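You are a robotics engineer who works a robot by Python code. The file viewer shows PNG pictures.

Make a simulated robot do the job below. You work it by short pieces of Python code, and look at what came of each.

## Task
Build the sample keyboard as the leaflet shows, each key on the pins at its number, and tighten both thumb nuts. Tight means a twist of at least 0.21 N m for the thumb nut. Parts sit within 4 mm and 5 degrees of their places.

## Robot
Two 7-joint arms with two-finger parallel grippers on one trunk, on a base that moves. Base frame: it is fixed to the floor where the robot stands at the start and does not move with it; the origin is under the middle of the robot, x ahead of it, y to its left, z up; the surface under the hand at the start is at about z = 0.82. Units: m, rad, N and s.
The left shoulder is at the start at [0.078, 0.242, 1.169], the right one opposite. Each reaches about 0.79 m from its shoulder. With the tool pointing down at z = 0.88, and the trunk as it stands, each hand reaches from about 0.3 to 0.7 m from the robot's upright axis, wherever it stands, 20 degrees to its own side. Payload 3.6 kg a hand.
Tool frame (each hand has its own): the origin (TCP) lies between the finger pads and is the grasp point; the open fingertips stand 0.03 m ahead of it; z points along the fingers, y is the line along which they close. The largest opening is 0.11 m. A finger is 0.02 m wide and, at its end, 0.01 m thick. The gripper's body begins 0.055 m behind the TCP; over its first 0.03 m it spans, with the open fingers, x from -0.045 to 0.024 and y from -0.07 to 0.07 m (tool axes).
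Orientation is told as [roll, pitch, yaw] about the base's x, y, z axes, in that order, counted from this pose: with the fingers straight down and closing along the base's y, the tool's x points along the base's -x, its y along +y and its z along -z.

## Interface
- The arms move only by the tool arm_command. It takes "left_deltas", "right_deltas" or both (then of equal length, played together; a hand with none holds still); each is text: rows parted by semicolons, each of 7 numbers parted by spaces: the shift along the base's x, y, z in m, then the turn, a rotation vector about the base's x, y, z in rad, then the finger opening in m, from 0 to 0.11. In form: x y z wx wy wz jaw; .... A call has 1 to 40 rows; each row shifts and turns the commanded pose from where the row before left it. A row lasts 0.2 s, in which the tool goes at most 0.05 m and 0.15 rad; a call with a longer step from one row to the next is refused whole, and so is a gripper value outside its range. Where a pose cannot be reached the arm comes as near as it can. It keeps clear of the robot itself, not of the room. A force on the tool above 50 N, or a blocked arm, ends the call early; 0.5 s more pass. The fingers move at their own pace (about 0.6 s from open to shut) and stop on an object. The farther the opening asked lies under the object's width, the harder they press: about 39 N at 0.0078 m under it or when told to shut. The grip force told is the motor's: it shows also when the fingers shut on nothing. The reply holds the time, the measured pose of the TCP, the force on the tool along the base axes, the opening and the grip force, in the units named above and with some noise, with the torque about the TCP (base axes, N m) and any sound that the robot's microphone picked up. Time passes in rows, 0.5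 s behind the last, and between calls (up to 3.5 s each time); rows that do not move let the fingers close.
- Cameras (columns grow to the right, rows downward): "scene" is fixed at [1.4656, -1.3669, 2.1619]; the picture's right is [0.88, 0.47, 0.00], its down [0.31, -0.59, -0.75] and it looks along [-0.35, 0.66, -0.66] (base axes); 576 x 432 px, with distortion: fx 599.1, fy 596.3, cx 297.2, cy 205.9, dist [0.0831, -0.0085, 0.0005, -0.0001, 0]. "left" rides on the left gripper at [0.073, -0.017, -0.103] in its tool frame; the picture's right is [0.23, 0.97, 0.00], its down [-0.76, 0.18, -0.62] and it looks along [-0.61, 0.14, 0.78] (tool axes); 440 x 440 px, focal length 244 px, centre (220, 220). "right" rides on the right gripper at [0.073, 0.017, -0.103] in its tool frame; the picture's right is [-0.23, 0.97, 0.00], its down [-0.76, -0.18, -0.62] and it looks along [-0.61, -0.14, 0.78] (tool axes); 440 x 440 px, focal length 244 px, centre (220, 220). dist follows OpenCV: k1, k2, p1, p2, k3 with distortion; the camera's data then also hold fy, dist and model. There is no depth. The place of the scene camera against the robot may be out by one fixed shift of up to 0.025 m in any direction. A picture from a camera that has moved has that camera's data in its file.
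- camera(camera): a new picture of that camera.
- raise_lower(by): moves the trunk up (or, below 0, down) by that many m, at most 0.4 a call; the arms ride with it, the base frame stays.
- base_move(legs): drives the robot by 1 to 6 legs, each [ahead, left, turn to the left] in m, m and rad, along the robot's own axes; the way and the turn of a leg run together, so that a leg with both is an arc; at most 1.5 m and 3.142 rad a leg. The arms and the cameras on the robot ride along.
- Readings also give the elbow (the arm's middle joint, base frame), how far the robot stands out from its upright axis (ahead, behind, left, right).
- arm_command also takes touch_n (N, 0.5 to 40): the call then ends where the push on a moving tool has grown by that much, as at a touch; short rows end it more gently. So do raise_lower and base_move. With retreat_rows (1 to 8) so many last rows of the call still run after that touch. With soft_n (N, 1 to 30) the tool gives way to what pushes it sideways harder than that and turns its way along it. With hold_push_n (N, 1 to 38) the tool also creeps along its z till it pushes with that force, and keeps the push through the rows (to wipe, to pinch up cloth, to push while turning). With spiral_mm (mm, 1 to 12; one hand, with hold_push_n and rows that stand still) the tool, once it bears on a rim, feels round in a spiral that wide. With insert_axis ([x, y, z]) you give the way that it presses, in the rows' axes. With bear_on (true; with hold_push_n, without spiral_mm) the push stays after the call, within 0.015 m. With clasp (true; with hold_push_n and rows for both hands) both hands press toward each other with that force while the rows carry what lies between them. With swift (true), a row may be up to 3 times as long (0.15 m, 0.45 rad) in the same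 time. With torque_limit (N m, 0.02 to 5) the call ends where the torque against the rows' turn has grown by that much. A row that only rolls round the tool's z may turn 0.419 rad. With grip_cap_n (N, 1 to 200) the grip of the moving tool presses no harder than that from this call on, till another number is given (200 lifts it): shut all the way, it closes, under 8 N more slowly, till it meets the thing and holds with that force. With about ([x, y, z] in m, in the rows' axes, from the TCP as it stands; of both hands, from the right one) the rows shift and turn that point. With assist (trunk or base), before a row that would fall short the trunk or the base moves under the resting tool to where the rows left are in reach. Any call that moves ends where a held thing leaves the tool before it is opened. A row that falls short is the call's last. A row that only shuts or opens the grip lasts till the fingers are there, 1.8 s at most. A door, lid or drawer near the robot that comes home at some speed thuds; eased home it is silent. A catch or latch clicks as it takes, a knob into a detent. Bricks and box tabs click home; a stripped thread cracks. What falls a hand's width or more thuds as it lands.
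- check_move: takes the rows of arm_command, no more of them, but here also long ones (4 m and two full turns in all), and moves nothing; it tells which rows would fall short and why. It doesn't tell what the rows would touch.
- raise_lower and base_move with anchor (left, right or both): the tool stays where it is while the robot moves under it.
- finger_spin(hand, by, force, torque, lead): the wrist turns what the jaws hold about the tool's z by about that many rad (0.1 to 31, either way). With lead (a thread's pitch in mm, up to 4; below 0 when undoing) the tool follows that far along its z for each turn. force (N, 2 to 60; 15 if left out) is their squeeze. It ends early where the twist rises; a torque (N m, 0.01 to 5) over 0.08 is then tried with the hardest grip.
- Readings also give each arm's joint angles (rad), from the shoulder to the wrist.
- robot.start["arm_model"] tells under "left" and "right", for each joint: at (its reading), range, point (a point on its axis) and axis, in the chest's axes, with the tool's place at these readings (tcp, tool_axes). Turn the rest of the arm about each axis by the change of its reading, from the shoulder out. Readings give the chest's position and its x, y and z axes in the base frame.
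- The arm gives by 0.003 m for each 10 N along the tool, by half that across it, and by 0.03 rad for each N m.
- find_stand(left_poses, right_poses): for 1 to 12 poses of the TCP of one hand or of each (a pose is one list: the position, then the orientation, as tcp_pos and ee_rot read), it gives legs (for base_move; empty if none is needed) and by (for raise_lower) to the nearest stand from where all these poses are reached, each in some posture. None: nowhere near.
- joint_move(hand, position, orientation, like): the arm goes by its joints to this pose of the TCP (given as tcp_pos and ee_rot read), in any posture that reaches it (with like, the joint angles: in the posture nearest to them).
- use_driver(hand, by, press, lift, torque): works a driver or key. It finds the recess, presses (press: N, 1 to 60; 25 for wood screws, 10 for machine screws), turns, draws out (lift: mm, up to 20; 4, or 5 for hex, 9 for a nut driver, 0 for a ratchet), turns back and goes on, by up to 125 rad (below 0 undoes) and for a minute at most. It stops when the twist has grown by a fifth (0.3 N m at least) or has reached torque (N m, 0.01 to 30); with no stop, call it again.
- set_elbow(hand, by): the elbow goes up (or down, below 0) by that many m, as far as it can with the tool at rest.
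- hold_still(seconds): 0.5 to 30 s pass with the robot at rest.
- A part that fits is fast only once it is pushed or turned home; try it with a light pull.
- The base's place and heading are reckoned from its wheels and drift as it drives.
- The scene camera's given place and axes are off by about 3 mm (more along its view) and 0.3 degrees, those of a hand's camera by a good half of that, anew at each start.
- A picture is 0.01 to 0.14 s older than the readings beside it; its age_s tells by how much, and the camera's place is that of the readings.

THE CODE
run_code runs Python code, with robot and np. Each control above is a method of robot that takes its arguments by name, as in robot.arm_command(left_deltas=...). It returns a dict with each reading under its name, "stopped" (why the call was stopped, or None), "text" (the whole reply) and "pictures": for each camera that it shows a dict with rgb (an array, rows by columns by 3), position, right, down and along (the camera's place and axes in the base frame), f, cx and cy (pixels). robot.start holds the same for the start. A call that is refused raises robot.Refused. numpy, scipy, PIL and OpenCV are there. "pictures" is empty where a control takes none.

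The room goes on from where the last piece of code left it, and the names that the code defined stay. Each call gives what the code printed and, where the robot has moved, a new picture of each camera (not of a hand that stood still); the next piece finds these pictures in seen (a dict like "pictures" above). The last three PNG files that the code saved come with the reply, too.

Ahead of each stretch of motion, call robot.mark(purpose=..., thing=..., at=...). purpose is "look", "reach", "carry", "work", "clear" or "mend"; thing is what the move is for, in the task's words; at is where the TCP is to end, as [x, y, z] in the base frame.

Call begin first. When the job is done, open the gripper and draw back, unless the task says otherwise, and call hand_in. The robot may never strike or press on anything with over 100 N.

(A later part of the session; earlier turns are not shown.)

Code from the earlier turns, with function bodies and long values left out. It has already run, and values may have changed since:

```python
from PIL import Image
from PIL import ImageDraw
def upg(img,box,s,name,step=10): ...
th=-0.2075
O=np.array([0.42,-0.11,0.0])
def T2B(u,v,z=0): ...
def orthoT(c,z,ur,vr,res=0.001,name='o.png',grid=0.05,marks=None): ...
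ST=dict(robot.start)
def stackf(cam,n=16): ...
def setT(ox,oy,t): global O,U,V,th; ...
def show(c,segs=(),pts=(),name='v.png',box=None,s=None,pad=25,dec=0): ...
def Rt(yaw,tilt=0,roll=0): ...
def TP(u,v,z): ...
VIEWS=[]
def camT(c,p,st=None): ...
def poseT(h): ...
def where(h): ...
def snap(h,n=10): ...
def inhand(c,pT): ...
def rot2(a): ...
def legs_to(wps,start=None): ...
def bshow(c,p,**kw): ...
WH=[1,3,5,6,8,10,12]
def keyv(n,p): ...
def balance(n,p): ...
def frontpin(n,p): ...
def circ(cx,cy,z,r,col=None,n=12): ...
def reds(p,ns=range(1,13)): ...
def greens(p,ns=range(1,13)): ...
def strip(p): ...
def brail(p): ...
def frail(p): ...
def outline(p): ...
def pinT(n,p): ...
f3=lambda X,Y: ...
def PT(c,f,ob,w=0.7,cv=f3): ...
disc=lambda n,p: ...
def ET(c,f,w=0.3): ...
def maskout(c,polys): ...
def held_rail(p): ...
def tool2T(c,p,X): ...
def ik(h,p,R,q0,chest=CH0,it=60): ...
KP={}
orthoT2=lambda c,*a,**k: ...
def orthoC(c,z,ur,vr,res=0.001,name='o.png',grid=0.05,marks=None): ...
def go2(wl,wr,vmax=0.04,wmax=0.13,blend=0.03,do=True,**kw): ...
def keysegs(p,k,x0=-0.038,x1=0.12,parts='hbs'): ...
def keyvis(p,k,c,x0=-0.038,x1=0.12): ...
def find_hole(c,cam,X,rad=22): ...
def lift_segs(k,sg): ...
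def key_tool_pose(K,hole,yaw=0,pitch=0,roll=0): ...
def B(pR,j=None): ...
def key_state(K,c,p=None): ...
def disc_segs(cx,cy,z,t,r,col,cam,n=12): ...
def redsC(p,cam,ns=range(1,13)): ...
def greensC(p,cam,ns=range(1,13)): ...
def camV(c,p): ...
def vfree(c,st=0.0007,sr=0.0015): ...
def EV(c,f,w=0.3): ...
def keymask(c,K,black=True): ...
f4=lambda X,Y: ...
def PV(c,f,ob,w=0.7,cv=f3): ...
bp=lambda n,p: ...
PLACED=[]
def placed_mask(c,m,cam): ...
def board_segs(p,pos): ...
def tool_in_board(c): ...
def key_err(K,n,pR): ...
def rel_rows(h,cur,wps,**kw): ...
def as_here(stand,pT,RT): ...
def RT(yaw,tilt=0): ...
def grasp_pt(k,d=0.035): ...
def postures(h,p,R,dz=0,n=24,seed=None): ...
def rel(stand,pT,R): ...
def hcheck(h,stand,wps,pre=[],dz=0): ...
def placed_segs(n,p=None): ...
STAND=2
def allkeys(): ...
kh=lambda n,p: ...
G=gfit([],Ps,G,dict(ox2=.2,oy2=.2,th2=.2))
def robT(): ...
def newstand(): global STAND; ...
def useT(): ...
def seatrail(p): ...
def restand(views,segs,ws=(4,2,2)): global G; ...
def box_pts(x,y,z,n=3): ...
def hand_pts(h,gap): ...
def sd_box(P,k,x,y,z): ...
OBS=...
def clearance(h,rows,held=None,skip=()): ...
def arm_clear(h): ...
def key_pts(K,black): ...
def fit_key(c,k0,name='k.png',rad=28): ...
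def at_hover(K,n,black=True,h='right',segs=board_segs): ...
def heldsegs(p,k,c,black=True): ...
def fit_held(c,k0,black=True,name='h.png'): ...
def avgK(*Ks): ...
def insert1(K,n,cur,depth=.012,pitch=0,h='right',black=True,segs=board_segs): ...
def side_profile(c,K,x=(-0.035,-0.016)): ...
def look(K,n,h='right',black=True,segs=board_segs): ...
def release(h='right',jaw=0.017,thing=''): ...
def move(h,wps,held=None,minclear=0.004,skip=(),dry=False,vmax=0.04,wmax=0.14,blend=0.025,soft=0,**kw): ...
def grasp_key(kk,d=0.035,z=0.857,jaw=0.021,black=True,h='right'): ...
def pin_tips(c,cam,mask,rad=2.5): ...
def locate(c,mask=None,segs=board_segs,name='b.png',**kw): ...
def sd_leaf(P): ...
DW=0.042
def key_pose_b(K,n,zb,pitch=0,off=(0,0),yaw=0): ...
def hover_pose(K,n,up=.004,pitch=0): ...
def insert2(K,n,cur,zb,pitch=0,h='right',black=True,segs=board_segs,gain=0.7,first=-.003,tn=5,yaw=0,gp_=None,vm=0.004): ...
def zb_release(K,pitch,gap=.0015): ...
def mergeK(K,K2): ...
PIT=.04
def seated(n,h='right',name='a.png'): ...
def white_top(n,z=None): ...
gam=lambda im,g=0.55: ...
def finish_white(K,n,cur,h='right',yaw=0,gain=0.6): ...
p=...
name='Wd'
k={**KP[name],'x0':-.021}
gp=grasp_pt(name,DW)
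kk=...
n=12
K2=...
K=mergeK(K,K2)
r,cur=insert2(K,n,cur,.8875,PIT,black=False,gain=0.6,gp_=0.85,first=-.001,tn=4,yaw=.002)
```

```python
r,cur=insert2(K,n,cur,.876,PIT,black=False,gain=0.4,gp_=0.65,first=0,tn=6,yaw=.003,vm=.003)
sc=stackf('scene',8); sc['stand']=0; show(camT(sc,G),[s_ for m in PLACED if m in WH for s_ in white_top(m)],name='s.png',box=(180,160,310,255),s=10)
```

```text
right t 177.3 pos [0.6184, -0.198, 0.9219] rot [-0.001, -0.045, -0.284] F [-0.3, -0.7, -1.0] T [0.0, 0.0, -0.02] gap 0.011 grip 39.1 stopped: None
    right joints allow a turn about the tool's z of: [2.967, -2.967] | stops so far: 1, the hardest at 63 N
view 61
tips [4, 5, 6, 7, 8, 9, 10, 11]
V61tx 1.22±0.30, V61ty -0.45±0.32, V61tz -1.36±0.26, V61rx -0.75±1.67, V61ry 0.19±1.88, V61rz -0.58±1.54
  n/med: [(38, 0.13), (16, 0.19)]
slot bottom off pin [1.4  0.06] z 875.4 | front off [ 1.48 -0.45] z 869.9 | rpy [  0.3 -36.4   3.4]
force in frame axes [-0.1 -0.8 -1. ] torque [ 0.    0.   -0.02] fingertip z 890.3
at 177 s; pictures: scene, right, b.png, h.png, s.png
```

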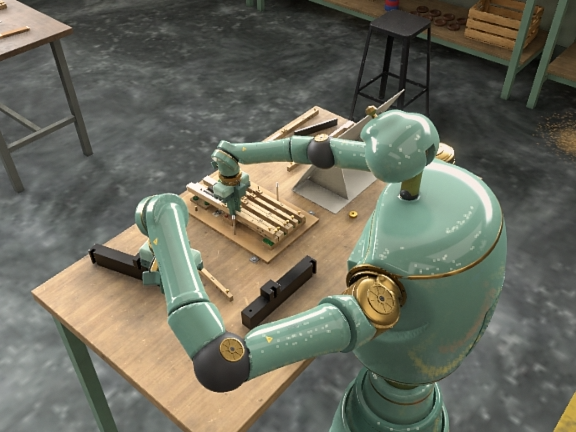

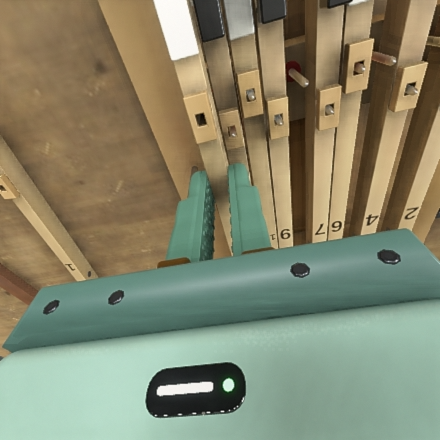

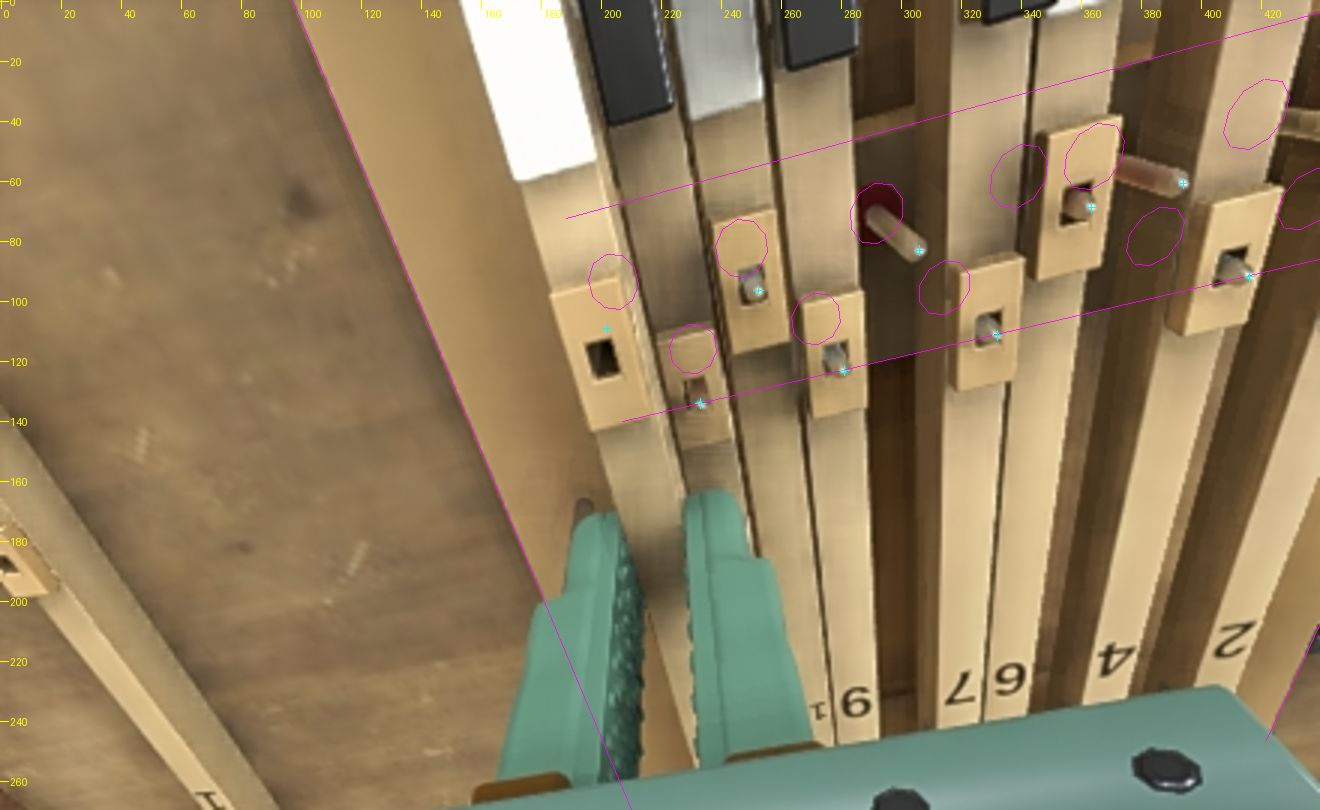

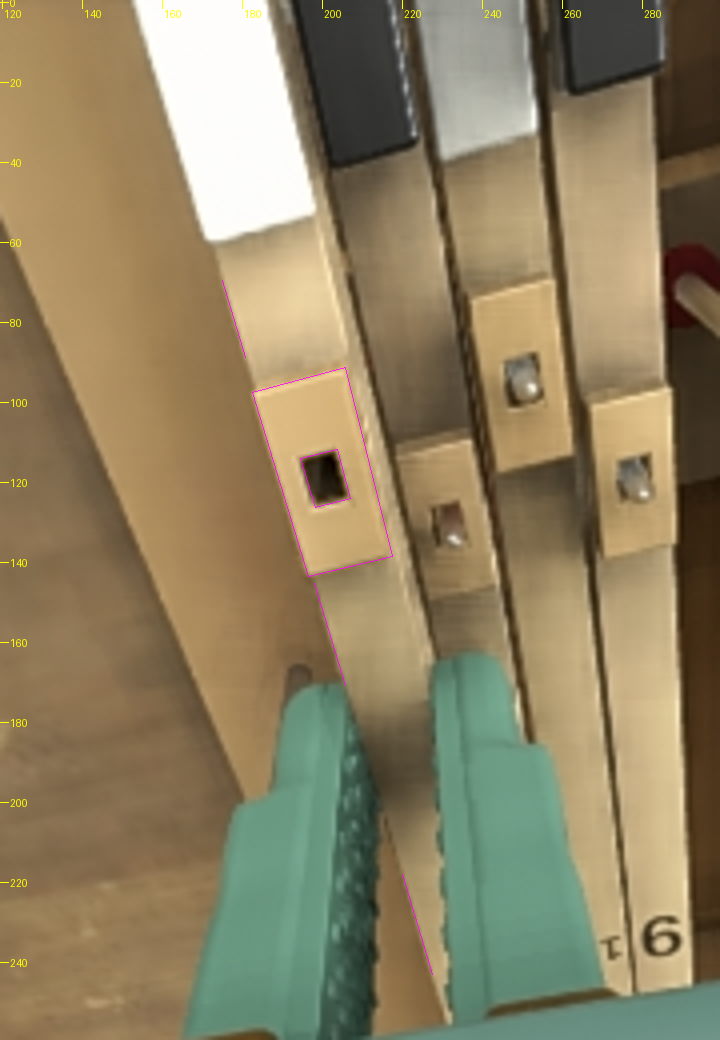

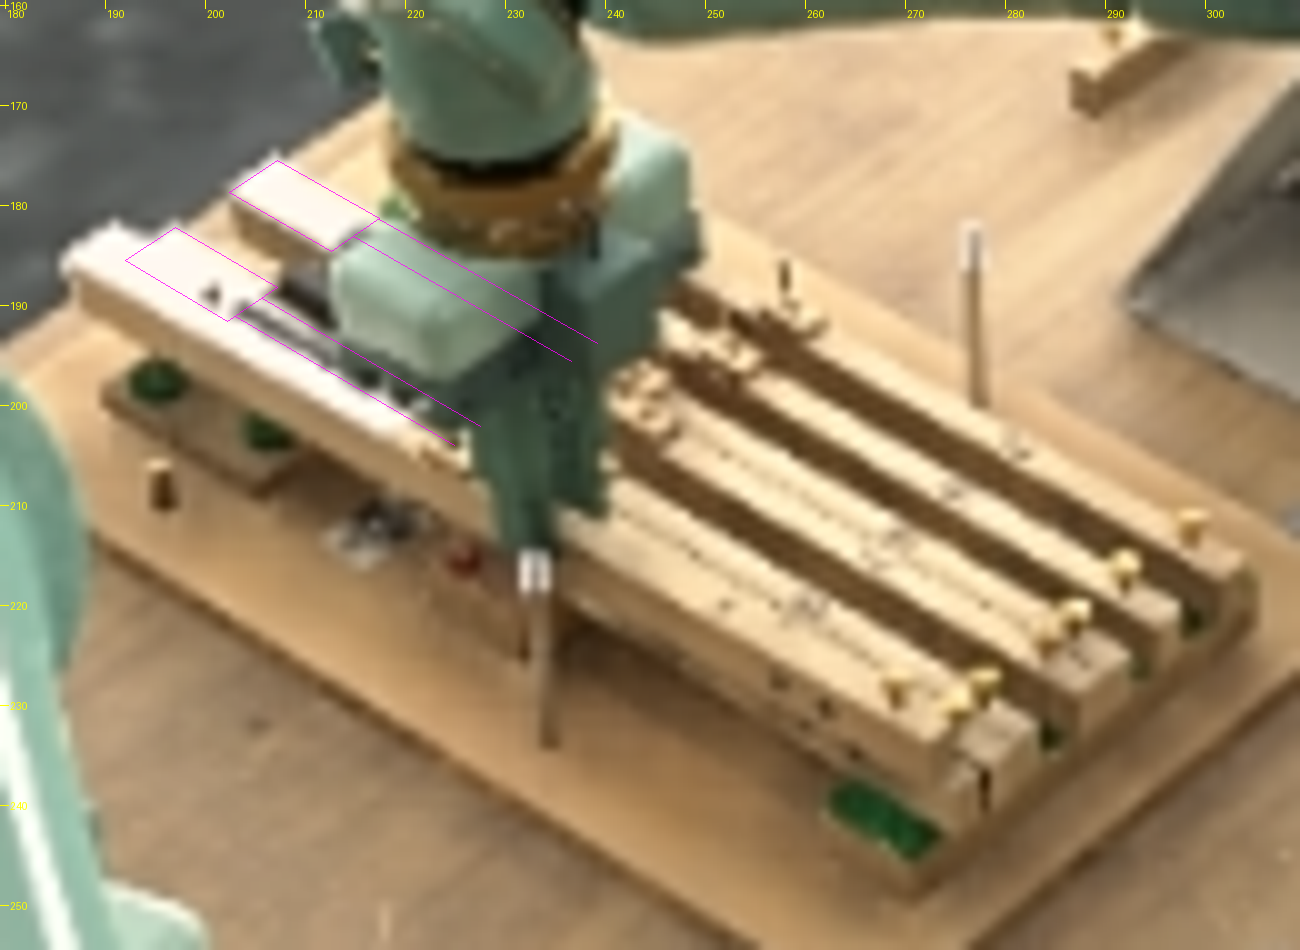

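```python
ok,cur=finish_white(K,n,cur,yaw=.001,gain=0.5)
if ok: p=release(thing='white key 12',jaw=.016); seated(12)
```

```text
right t 179.1 pos [0.6192, -0.1989, 0.9099] rot [0.003, -0.045, -0.287] F [2.0, -0.1, -1.2] T [0.0, -0.03, -0.04] gap 0.011 grip 39.2 stopped: stopped in row 5 (right hand): the force on the tool changed by as much as was asked; the commanded pose now lies on the row's line, as far along as the tool got
    right joints allow a turn about the tool's z of: [2.967, -2.967] | stops so far: 1, the hardest at 63 N | stopped in row 5 (right hand): the force on the tool changed by as much as was asked; the commanded pose now lies on the row's line, as far along as the tool got
view 62
tips [4, 5, 6, 7, 8, 9, 10, 11]
V62tx 0.70±0.28, V62ty 1.23±0.29, V62tz -1.71±0.24, V62rx -0.04±1.62, V62ry 0.39±1.90, V62rz -1.26±1.56
  n/med: [(35, 0.12), (16, 0.24)]
slot bottom off pin [ 0.87 -0.7 ] z 863.0 | front off [ 0.99 -1.17] z 856.9 | rpy [  0.5 -40.6   3.1]
force in frame axes [ 1.9  0.5 -1.2] torque [ 0.01 -0.03 -0.04] fingertip z 878.0
h_x 41.72±0.11, h_y -0.45±0.08, h_z 19.12±0.36, h_a 2.83±1.78, h_e -0.06±0.10
  n/med: [(118, 0.14)]
ok to release: False
at 179 s; pictures: scene, right, b.png, h.png
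```

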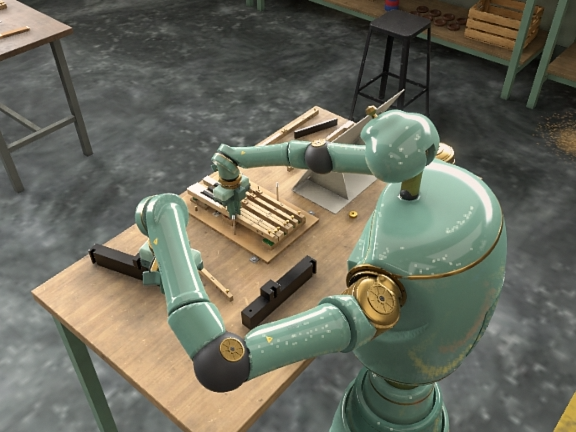

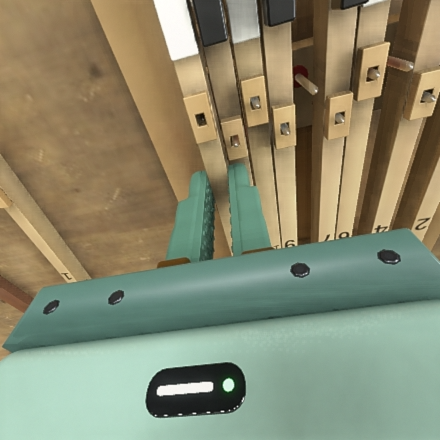

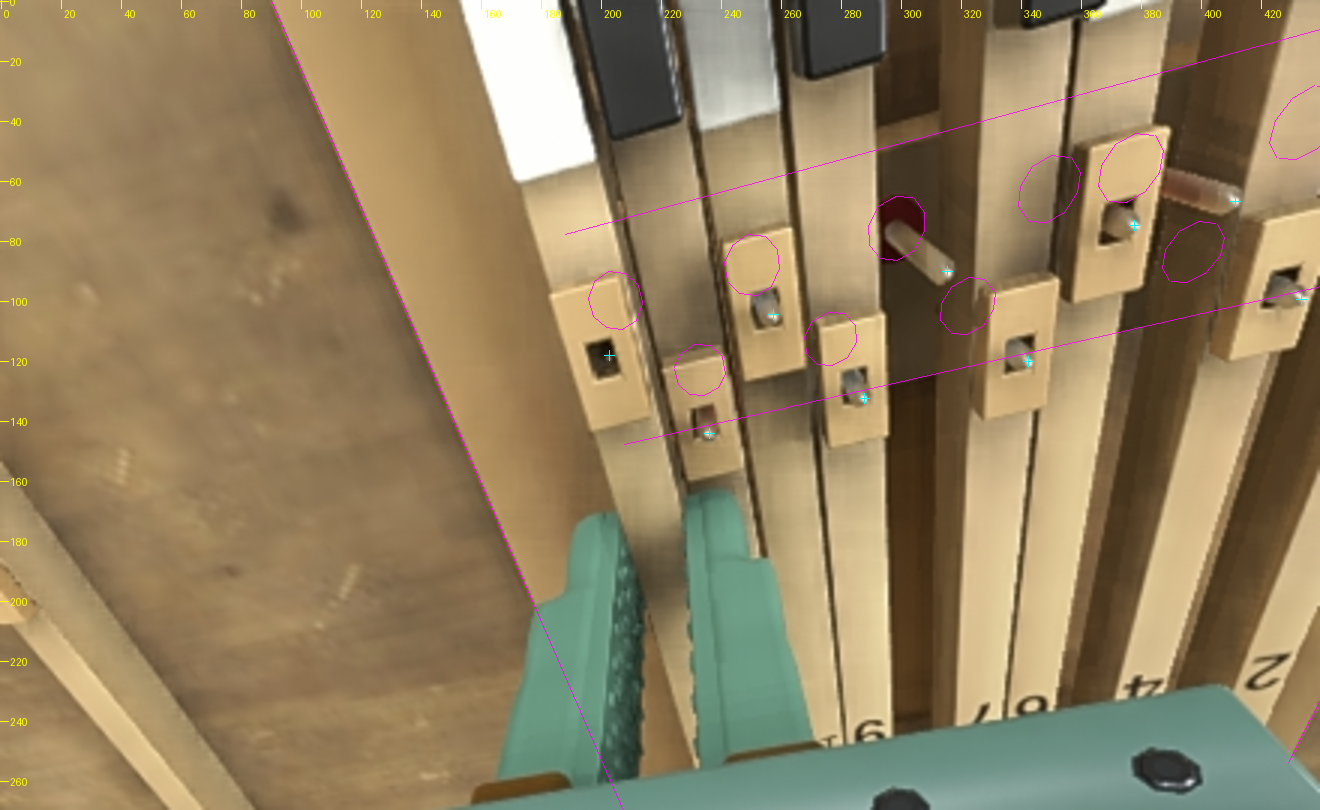

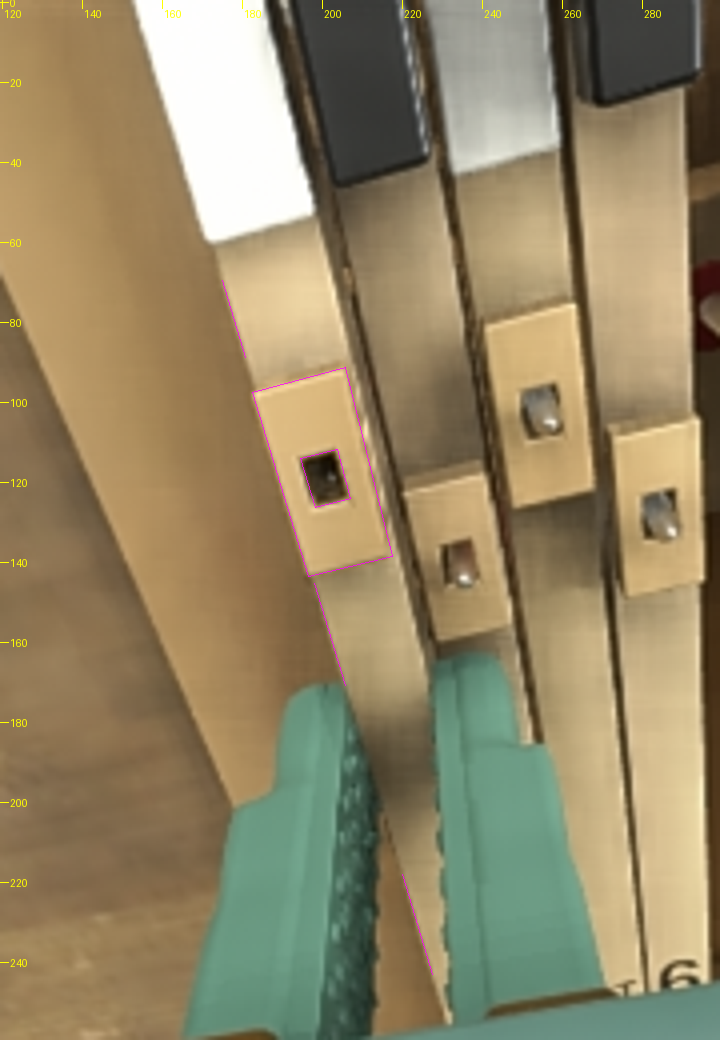

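```python
p=release(thing='white key 12',jaw=.016); seated(12)
KP['Wf'].update(u=.685)
name='Wf'; k={**KP[name],'x0':-.021}; gp=grasp_pt(name,DW); print(gp)
wp=[(TP(p[0],p[1],.96),Rt(0),.016),(TP(.40,-.10,.975),Rt(-.5),.022),(TP(.60,-.16,.95),Rt(-1.3),.026),(TP(gp[0]-.01,gp[1],.91),Rt(k['a']),.026),(TP(gp[0],gp[1],.888),None,.026),(TP(gp[0],gp[1],.861),None,.021)]
move('right',wp,skip=('pins','keys'),blend=.012,dry=True)
```

```text
gap 0.016 F [-0.4, 0.3, 0.3]
view 63
tips [4, 5, 6, 7, 8, 9, 10, 11, 12]
V63tx -0.80±0.27, V63ty -0.27±0.28, V63tz -0.47±0.22, V63rx 0.03±1.57, V63ry 0.34±1.89, V63rz -1.13±1.48
  n/med: [(33, 0.09), (18, 0.2)]
su_ -0.24±0.14, sv_ 0.16±0.11, sz_ 883.37±0.61
  n/med: [(99, 0.52)]
[ 0.68477954 -0.17588546  0.        ]
16 rows: right hand would fall short: row 15 (row 15: joint 5, 7 at its end (1 is at the shoulder); short by 0.035 m and 0.017 rad; the last pose is in reach with the trunk moved by 0.05 m; with assist the robot looks for a place from which the rows are in re
clear(mm,row): {'hand-C2': (50, 11), 'hand-studR': (8, 1)}
NOT MOVED
at 180 s; pictures: scene, right, a.png, s.png
```

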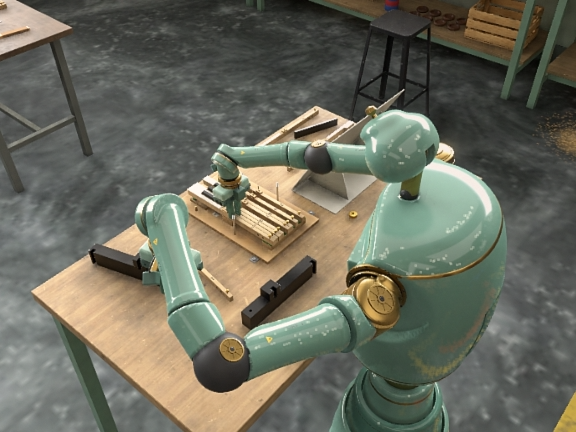

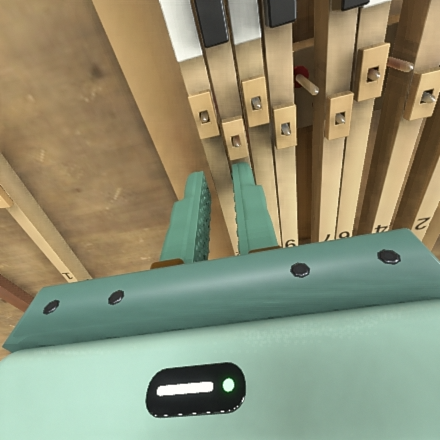

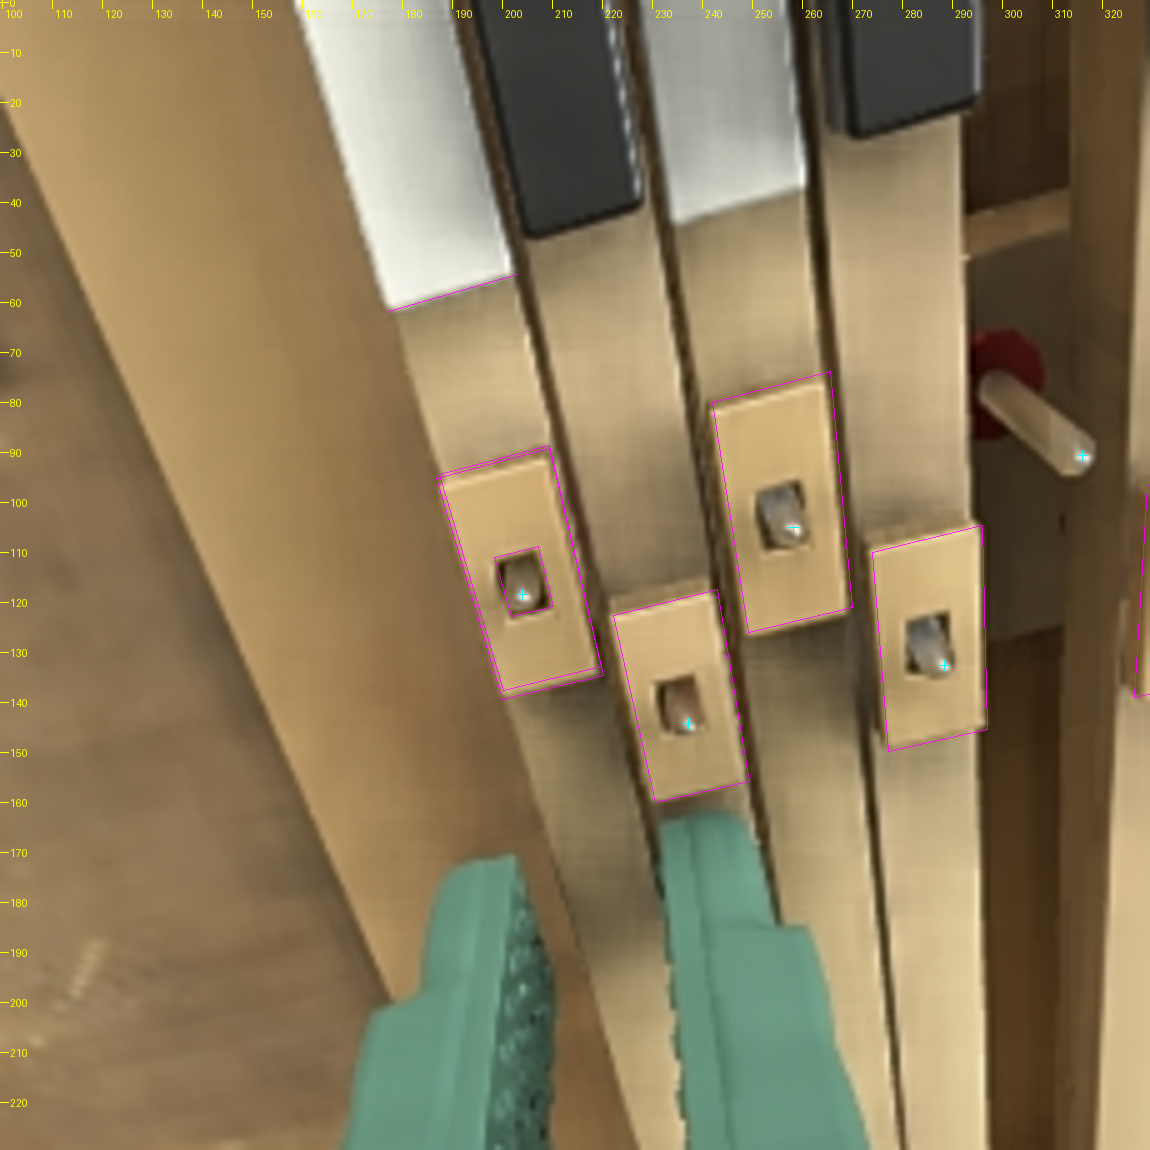

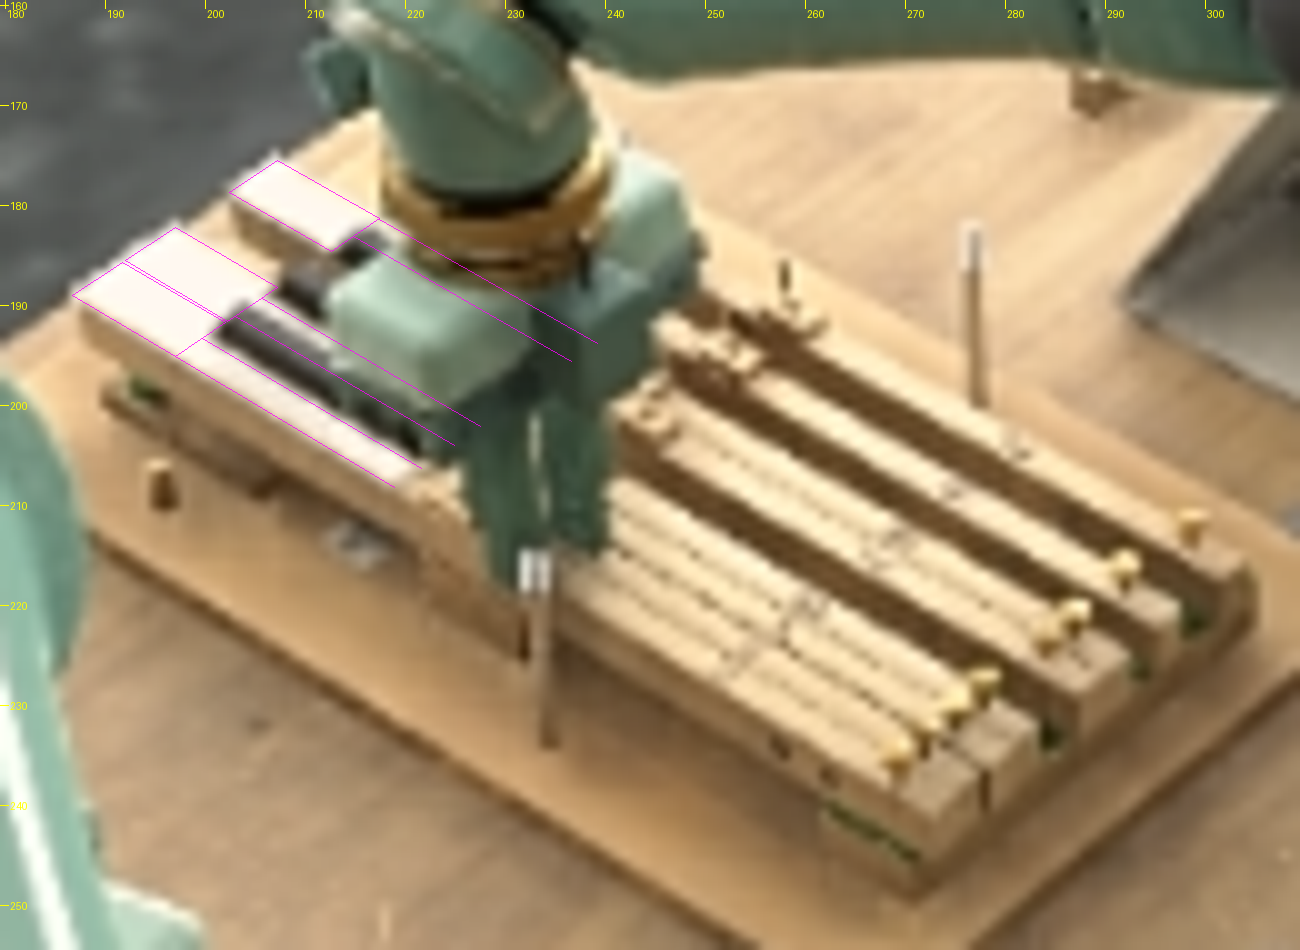

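```python
ims=[]
for i in(20,22,17):
    cam=camT(VIEWS[i],G); cam['rgb']=(cam['rgb']*VIEWS[i]['mask'][...,None]).astype(np.uint8); sv=(O[0],O[1],th); setT(0,0,0); ims.append(orthoT(cam,0.0,(-1.0,1.7),(-2.0,0.2),0.004,None)); setT(*sv)
im=Image.fromarray(np.hstack(ims)); d=ImageDraw.Draw(im)
for j in range(3):
    f=lambda u,v:(j*550+(0.2-v)/.004,(1.7-u)/.004)
    d.line([f(-.025,.2),f(-.025,-.631),f(.722,-.631),f(.722,.2)],fill=(255,0,255)); d.line([f(-.75,-.63),f(-.025,-1.38),f(.722,-1.38),f(1.45,-.63)],fill=(0,255,255))
im.save('a.png')
upg(gam(VIEWS[51]['flt']),(260,25,400,250),6,'b.png'); upg(gam(VIEWS[17]['flt']),(135,75,315,235),7,'c.png')
```

```text
at 180 s; pictures: a.png, b.png, c.png
```

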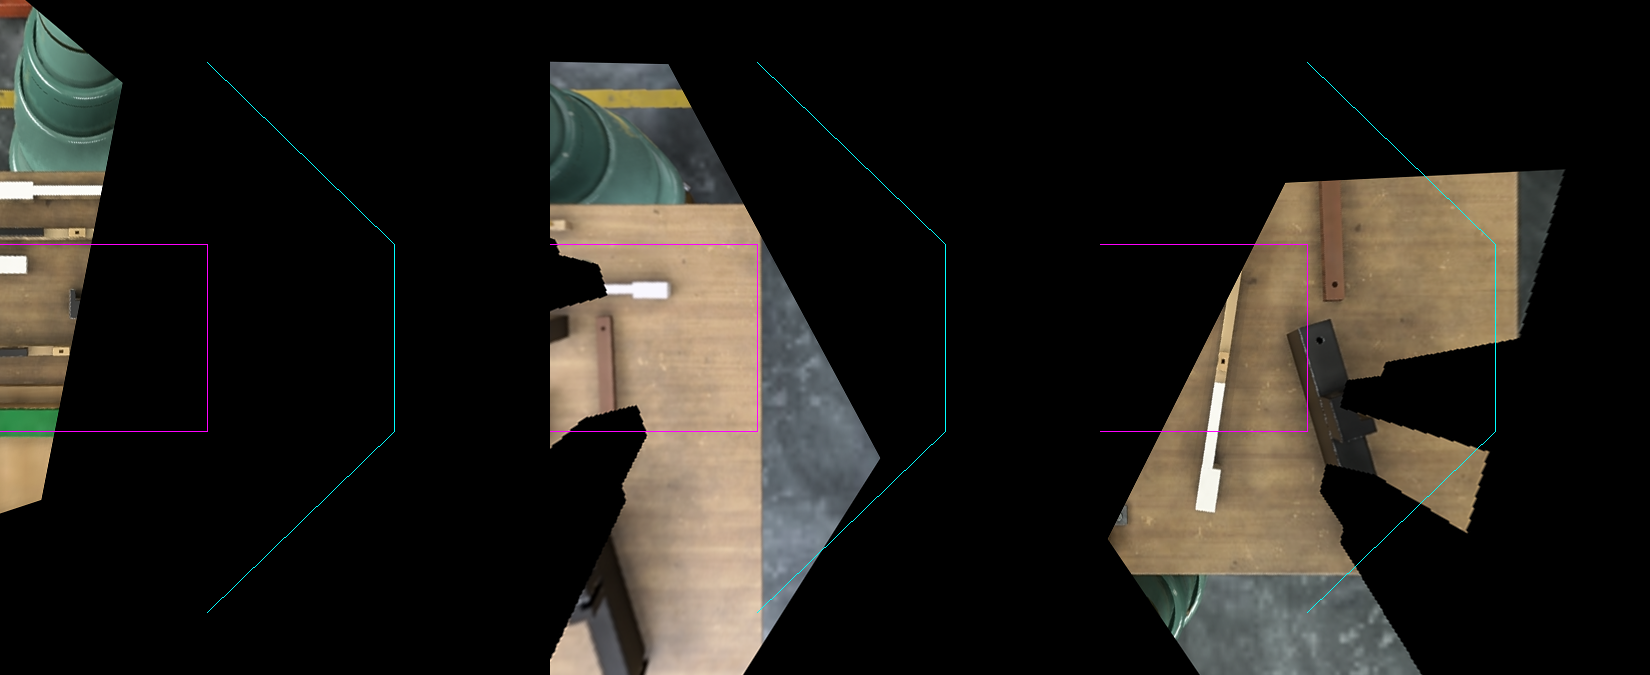

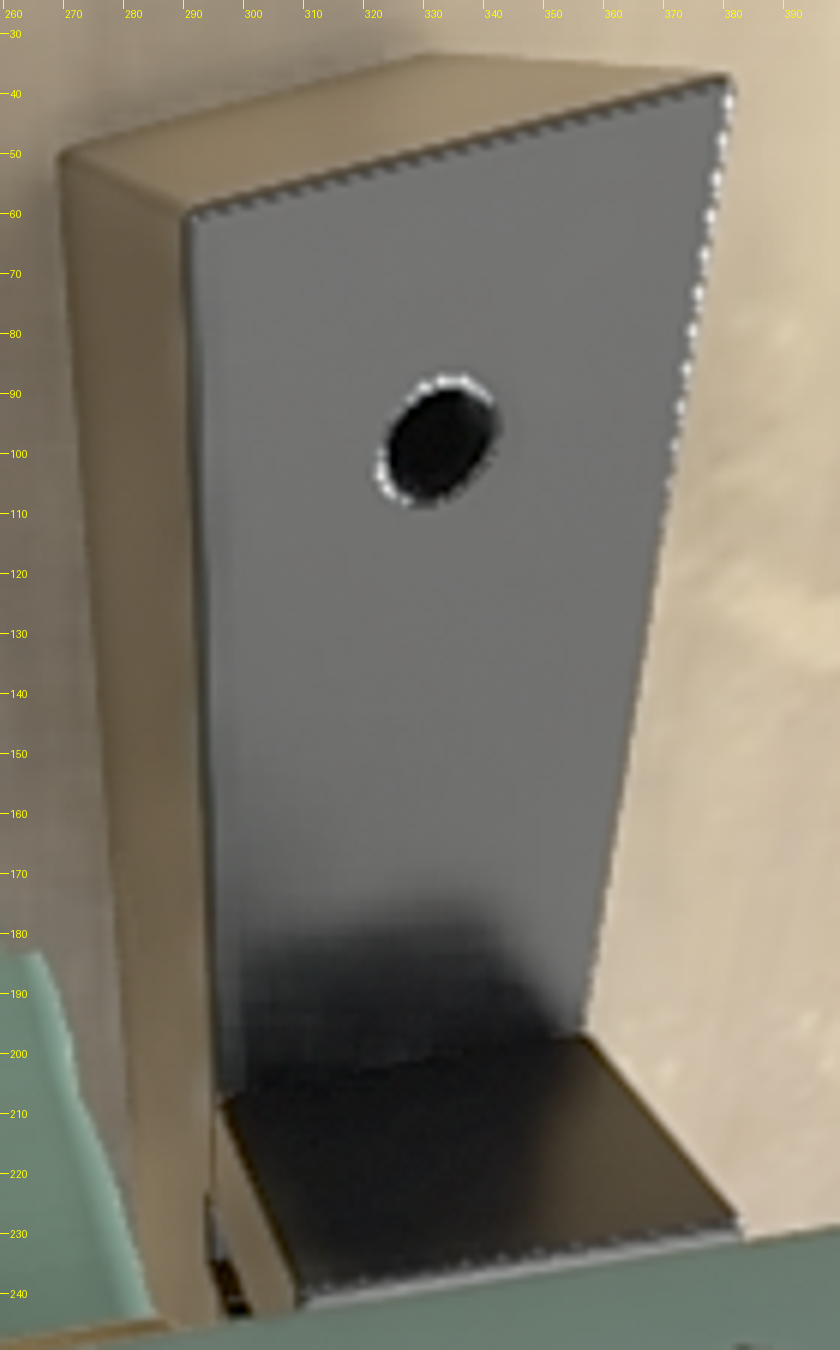

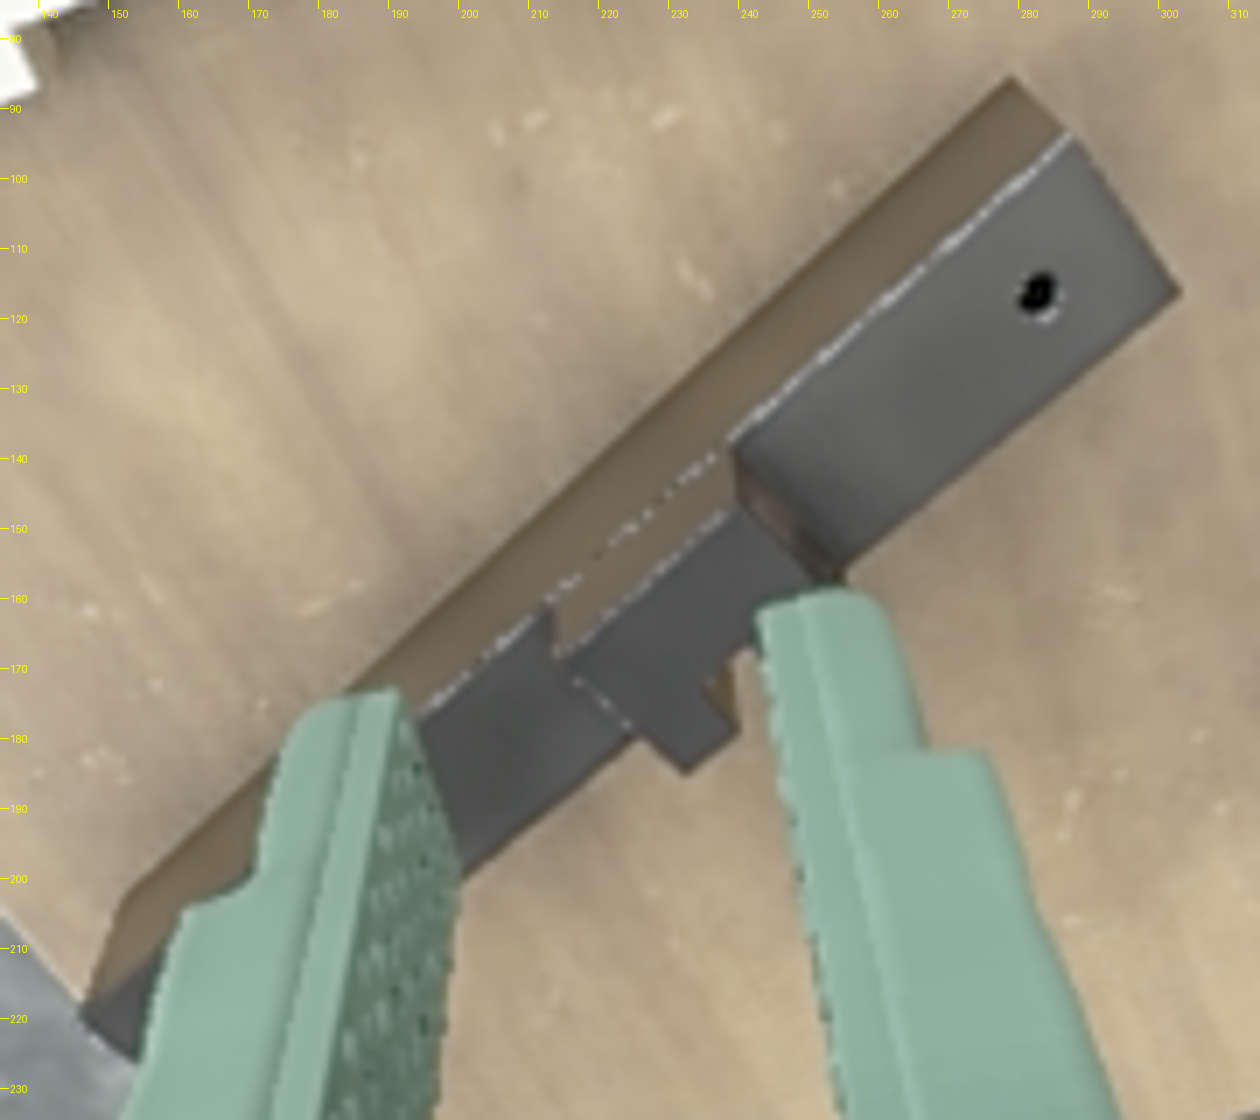

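```python
import inspect
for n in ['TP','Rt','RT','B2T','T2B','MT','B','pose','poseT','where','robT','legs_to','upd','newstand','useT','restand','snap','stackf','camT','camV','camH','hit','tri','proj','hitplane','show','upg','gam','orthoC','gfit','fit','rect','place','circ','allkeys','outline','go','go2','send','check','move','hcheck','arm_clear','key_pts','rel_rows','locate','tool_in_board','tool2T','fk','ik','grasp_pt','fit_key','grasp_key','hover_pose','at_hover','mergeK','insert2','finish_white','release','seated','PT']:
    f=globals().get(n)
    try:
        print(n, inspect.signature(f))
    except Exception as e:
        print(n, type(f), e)
print(ST.keys())
print(robT(), STAND)
print(G)
print(OBS)
print(len(VIEWS))
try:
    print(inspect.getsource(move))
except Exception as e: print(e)
```

```text
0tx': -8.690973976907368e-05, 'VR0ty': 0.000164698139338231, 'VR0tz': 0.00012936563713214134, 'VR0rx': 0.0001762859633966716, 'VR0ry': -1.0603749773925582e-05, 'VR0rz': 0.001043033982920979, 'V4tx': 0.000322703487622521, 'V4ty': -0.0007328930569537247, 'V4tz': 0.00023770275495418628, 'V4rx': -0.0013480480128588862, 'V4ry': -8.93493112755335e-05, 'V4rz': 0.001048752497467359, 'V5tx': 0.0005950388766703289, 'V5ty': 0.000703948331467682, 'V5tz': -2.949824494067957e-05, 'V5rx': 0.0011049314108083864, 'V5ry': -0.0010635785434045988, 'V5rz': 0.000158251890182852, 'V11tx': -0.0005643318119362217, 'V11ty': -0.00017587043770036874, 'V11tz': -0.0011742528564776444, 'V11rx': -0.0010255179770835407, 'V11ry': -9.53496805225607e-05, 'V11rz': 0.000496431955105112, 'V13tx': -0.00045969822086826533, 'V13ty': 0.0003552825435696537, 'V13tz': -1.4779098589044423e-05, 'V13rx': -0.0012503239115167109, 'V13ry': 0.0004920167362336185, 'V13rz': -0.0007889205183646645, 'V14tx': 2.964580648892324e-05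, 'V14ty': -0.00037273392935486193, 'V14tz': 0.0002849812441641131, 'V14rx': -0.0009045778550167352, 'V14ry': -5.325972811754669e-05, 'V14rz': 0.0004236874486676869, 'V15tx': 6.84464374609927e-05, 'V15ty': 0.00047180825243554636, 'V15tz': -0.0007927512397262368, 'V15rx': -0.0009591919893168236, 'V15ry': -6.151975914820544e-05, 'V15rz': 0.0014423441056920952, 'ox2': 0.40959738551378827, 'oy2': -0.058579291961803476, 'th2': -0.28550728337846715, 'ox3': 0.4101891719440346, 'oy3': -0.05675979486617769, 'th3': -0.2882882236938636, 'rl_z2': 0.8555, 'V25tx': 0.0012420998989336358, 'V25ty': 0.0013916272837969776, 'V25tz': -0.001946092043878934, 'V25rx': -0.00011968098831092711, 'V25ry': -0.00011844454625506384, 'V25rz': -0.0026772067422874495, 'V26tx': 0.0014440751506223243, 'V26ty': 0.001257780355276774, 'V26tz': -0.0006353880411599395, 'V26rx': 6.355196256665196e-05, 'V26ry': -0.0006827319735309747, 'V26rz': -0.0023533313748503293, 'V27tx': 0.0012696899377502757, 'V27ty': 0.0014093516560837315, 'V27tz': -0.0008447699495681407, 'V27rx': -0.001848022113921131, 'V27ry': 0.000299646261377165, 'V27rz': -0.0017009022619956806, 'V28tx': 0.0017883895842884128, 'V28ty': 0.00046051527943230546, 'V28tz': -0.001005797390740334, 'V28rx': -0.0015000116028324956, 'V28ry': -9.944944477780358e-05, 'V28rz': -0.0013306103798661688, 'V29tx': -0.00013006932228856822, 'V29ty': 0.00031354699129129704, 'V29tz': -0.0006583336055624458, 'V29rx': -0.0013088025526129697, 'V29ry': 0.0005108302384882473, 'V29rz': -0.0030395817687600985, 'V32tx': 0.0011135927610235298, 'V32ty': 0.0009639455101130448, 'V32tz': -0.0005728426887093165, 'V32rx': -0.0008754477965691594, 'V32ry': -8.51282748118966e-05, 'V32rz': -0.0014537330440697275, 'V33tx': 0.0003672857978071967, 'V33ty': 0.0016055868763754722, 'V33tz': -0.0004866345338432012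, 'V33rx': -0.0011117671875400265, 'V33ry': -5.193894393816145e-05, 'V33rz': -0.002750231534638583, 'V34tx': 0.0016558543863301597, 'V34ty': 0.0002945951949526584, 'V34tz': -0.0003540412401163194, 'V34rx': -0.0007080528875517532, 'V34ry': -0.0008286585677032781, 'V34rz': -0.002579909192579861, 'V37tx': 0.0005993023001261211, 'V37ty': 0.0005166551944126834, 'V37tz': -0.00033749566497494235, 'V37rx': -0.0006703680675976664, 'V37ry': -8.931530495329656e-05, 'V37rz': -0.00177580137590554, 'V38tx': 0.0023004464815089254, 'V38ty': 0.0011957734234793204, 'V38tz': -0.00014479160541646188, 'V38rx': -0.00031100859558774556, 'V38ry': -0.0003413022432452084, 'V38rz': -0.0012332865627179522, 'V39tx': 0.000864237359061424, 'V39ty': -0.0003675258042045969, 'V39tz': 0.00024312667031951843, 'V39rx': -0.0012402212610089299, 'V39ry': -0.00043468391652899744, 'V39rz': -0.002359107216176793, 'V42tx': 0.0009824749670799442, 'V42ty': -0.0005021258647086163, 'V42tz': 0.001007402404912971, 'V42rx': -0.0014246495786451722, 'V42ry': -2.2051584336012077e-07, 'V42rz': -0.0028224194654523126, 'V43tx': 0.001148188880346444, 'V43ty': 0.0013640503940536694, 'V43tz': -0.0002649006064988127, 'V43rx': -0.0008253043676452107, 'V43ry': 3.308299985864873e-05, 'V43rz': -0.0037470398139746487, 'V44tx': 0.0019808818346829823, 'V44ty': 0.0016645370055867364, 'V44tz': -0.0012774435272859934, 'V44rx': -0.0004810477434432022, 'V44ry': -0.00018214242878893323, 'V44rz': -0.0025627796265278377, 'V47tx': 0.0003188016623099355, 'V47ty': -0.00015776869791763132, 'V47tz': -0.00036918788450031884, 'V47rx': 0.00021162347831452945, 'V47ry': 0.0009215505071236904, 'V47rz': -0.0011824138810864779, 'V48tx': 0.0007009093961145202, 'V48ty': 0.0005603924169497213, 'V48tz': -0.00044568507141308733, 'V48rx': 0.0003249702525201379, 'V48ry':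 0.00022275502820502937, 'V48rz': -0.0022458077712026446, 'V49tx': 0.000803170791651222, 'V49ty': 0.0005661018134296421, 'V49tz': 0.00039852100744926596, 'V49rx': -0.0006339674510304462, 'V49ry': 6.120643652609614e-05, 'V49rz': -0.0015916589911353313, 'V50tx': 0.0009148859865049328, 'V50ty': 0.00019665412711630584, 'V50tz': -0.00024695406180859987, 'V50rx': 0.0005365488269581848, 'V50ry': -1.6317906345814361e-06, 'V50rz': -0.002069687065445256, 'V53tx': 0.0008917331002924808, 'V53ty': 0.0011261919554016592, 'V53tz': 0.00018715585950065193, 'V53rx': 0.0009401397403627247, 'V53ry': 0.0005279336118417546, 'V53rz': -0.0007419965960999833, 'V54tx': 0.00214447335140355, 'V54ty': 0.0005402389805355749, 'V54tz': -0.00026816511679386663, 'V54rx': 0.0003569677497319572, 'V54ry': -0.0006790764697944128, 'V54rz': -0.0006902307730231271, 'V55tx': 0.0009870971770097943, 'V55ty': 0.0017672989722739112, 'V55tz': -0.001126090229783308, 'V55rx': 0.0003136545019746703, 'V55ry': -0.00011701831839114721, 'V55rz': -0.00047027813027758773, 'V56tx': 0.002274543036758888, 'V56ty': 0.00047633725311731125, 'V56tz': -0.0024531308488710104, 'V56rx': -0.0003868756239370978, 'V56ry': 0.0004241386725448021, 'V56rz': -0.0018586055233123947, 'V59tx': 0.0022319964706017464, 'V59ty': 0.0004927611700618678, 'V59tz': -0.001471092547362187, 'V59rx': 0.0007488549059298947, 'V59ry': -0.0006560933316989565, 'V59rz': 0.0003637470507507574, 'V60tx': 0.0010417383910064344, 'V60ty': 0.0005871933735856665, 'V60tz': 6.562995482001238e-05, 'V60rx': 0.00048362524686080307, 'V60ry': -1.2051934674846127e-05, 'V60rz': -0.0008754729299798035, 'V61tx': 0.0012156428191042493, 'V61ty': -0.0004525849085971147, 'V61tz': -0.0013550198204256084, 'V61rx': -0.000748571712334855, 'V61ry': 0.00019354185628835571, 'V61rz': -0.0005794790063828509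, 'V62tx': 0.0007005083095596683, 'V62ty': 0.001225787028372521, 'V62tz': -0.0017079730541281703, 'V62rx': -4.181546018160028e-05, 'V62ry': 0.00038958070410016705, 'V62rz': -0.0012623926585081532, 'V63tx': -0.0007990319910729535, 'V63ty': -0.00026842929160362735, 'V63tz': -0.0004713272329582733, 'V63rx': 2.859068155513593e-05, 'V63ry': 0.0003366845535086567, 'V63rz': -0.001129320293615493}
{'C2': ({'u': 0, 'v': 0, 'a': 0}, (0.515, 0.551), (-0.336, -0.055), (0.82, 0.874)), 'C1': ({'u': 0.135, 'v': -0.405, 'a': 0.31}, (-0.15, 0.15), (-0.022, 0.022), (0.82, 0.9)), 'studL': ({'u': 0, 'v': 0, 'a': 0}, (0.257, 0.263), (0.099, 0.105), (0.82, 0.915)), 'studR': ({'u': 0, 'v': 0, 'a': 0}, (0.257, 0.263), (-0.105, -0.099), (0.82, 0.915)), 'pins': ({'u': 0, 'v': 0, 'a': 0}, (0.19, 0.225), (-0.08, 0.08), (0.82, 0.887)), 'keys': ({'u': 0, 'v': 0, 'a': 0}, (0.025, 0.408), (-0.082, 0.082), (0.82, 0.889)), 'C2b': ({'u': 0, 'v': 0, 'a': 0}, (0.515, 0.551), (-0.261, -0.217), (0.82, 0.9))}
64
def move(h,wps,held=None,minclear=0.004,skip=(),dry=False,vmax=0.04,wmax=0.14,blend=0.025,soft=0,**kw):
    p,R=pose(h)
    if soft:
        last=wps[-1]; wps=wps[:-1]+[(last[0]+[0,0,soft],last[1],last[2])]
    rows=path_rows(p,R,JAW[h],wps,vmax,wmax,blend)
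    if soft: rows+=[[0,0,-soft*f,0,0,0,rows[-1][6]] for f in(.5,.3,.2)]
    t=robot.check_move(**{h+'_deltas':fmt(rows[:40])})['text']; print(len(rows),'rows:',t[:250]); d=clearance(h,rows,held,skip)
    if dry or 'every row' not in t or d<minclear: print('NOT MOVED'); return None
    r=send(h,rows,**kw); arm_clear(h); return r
at 180 s; pictures: none, as the robot has not moved
```

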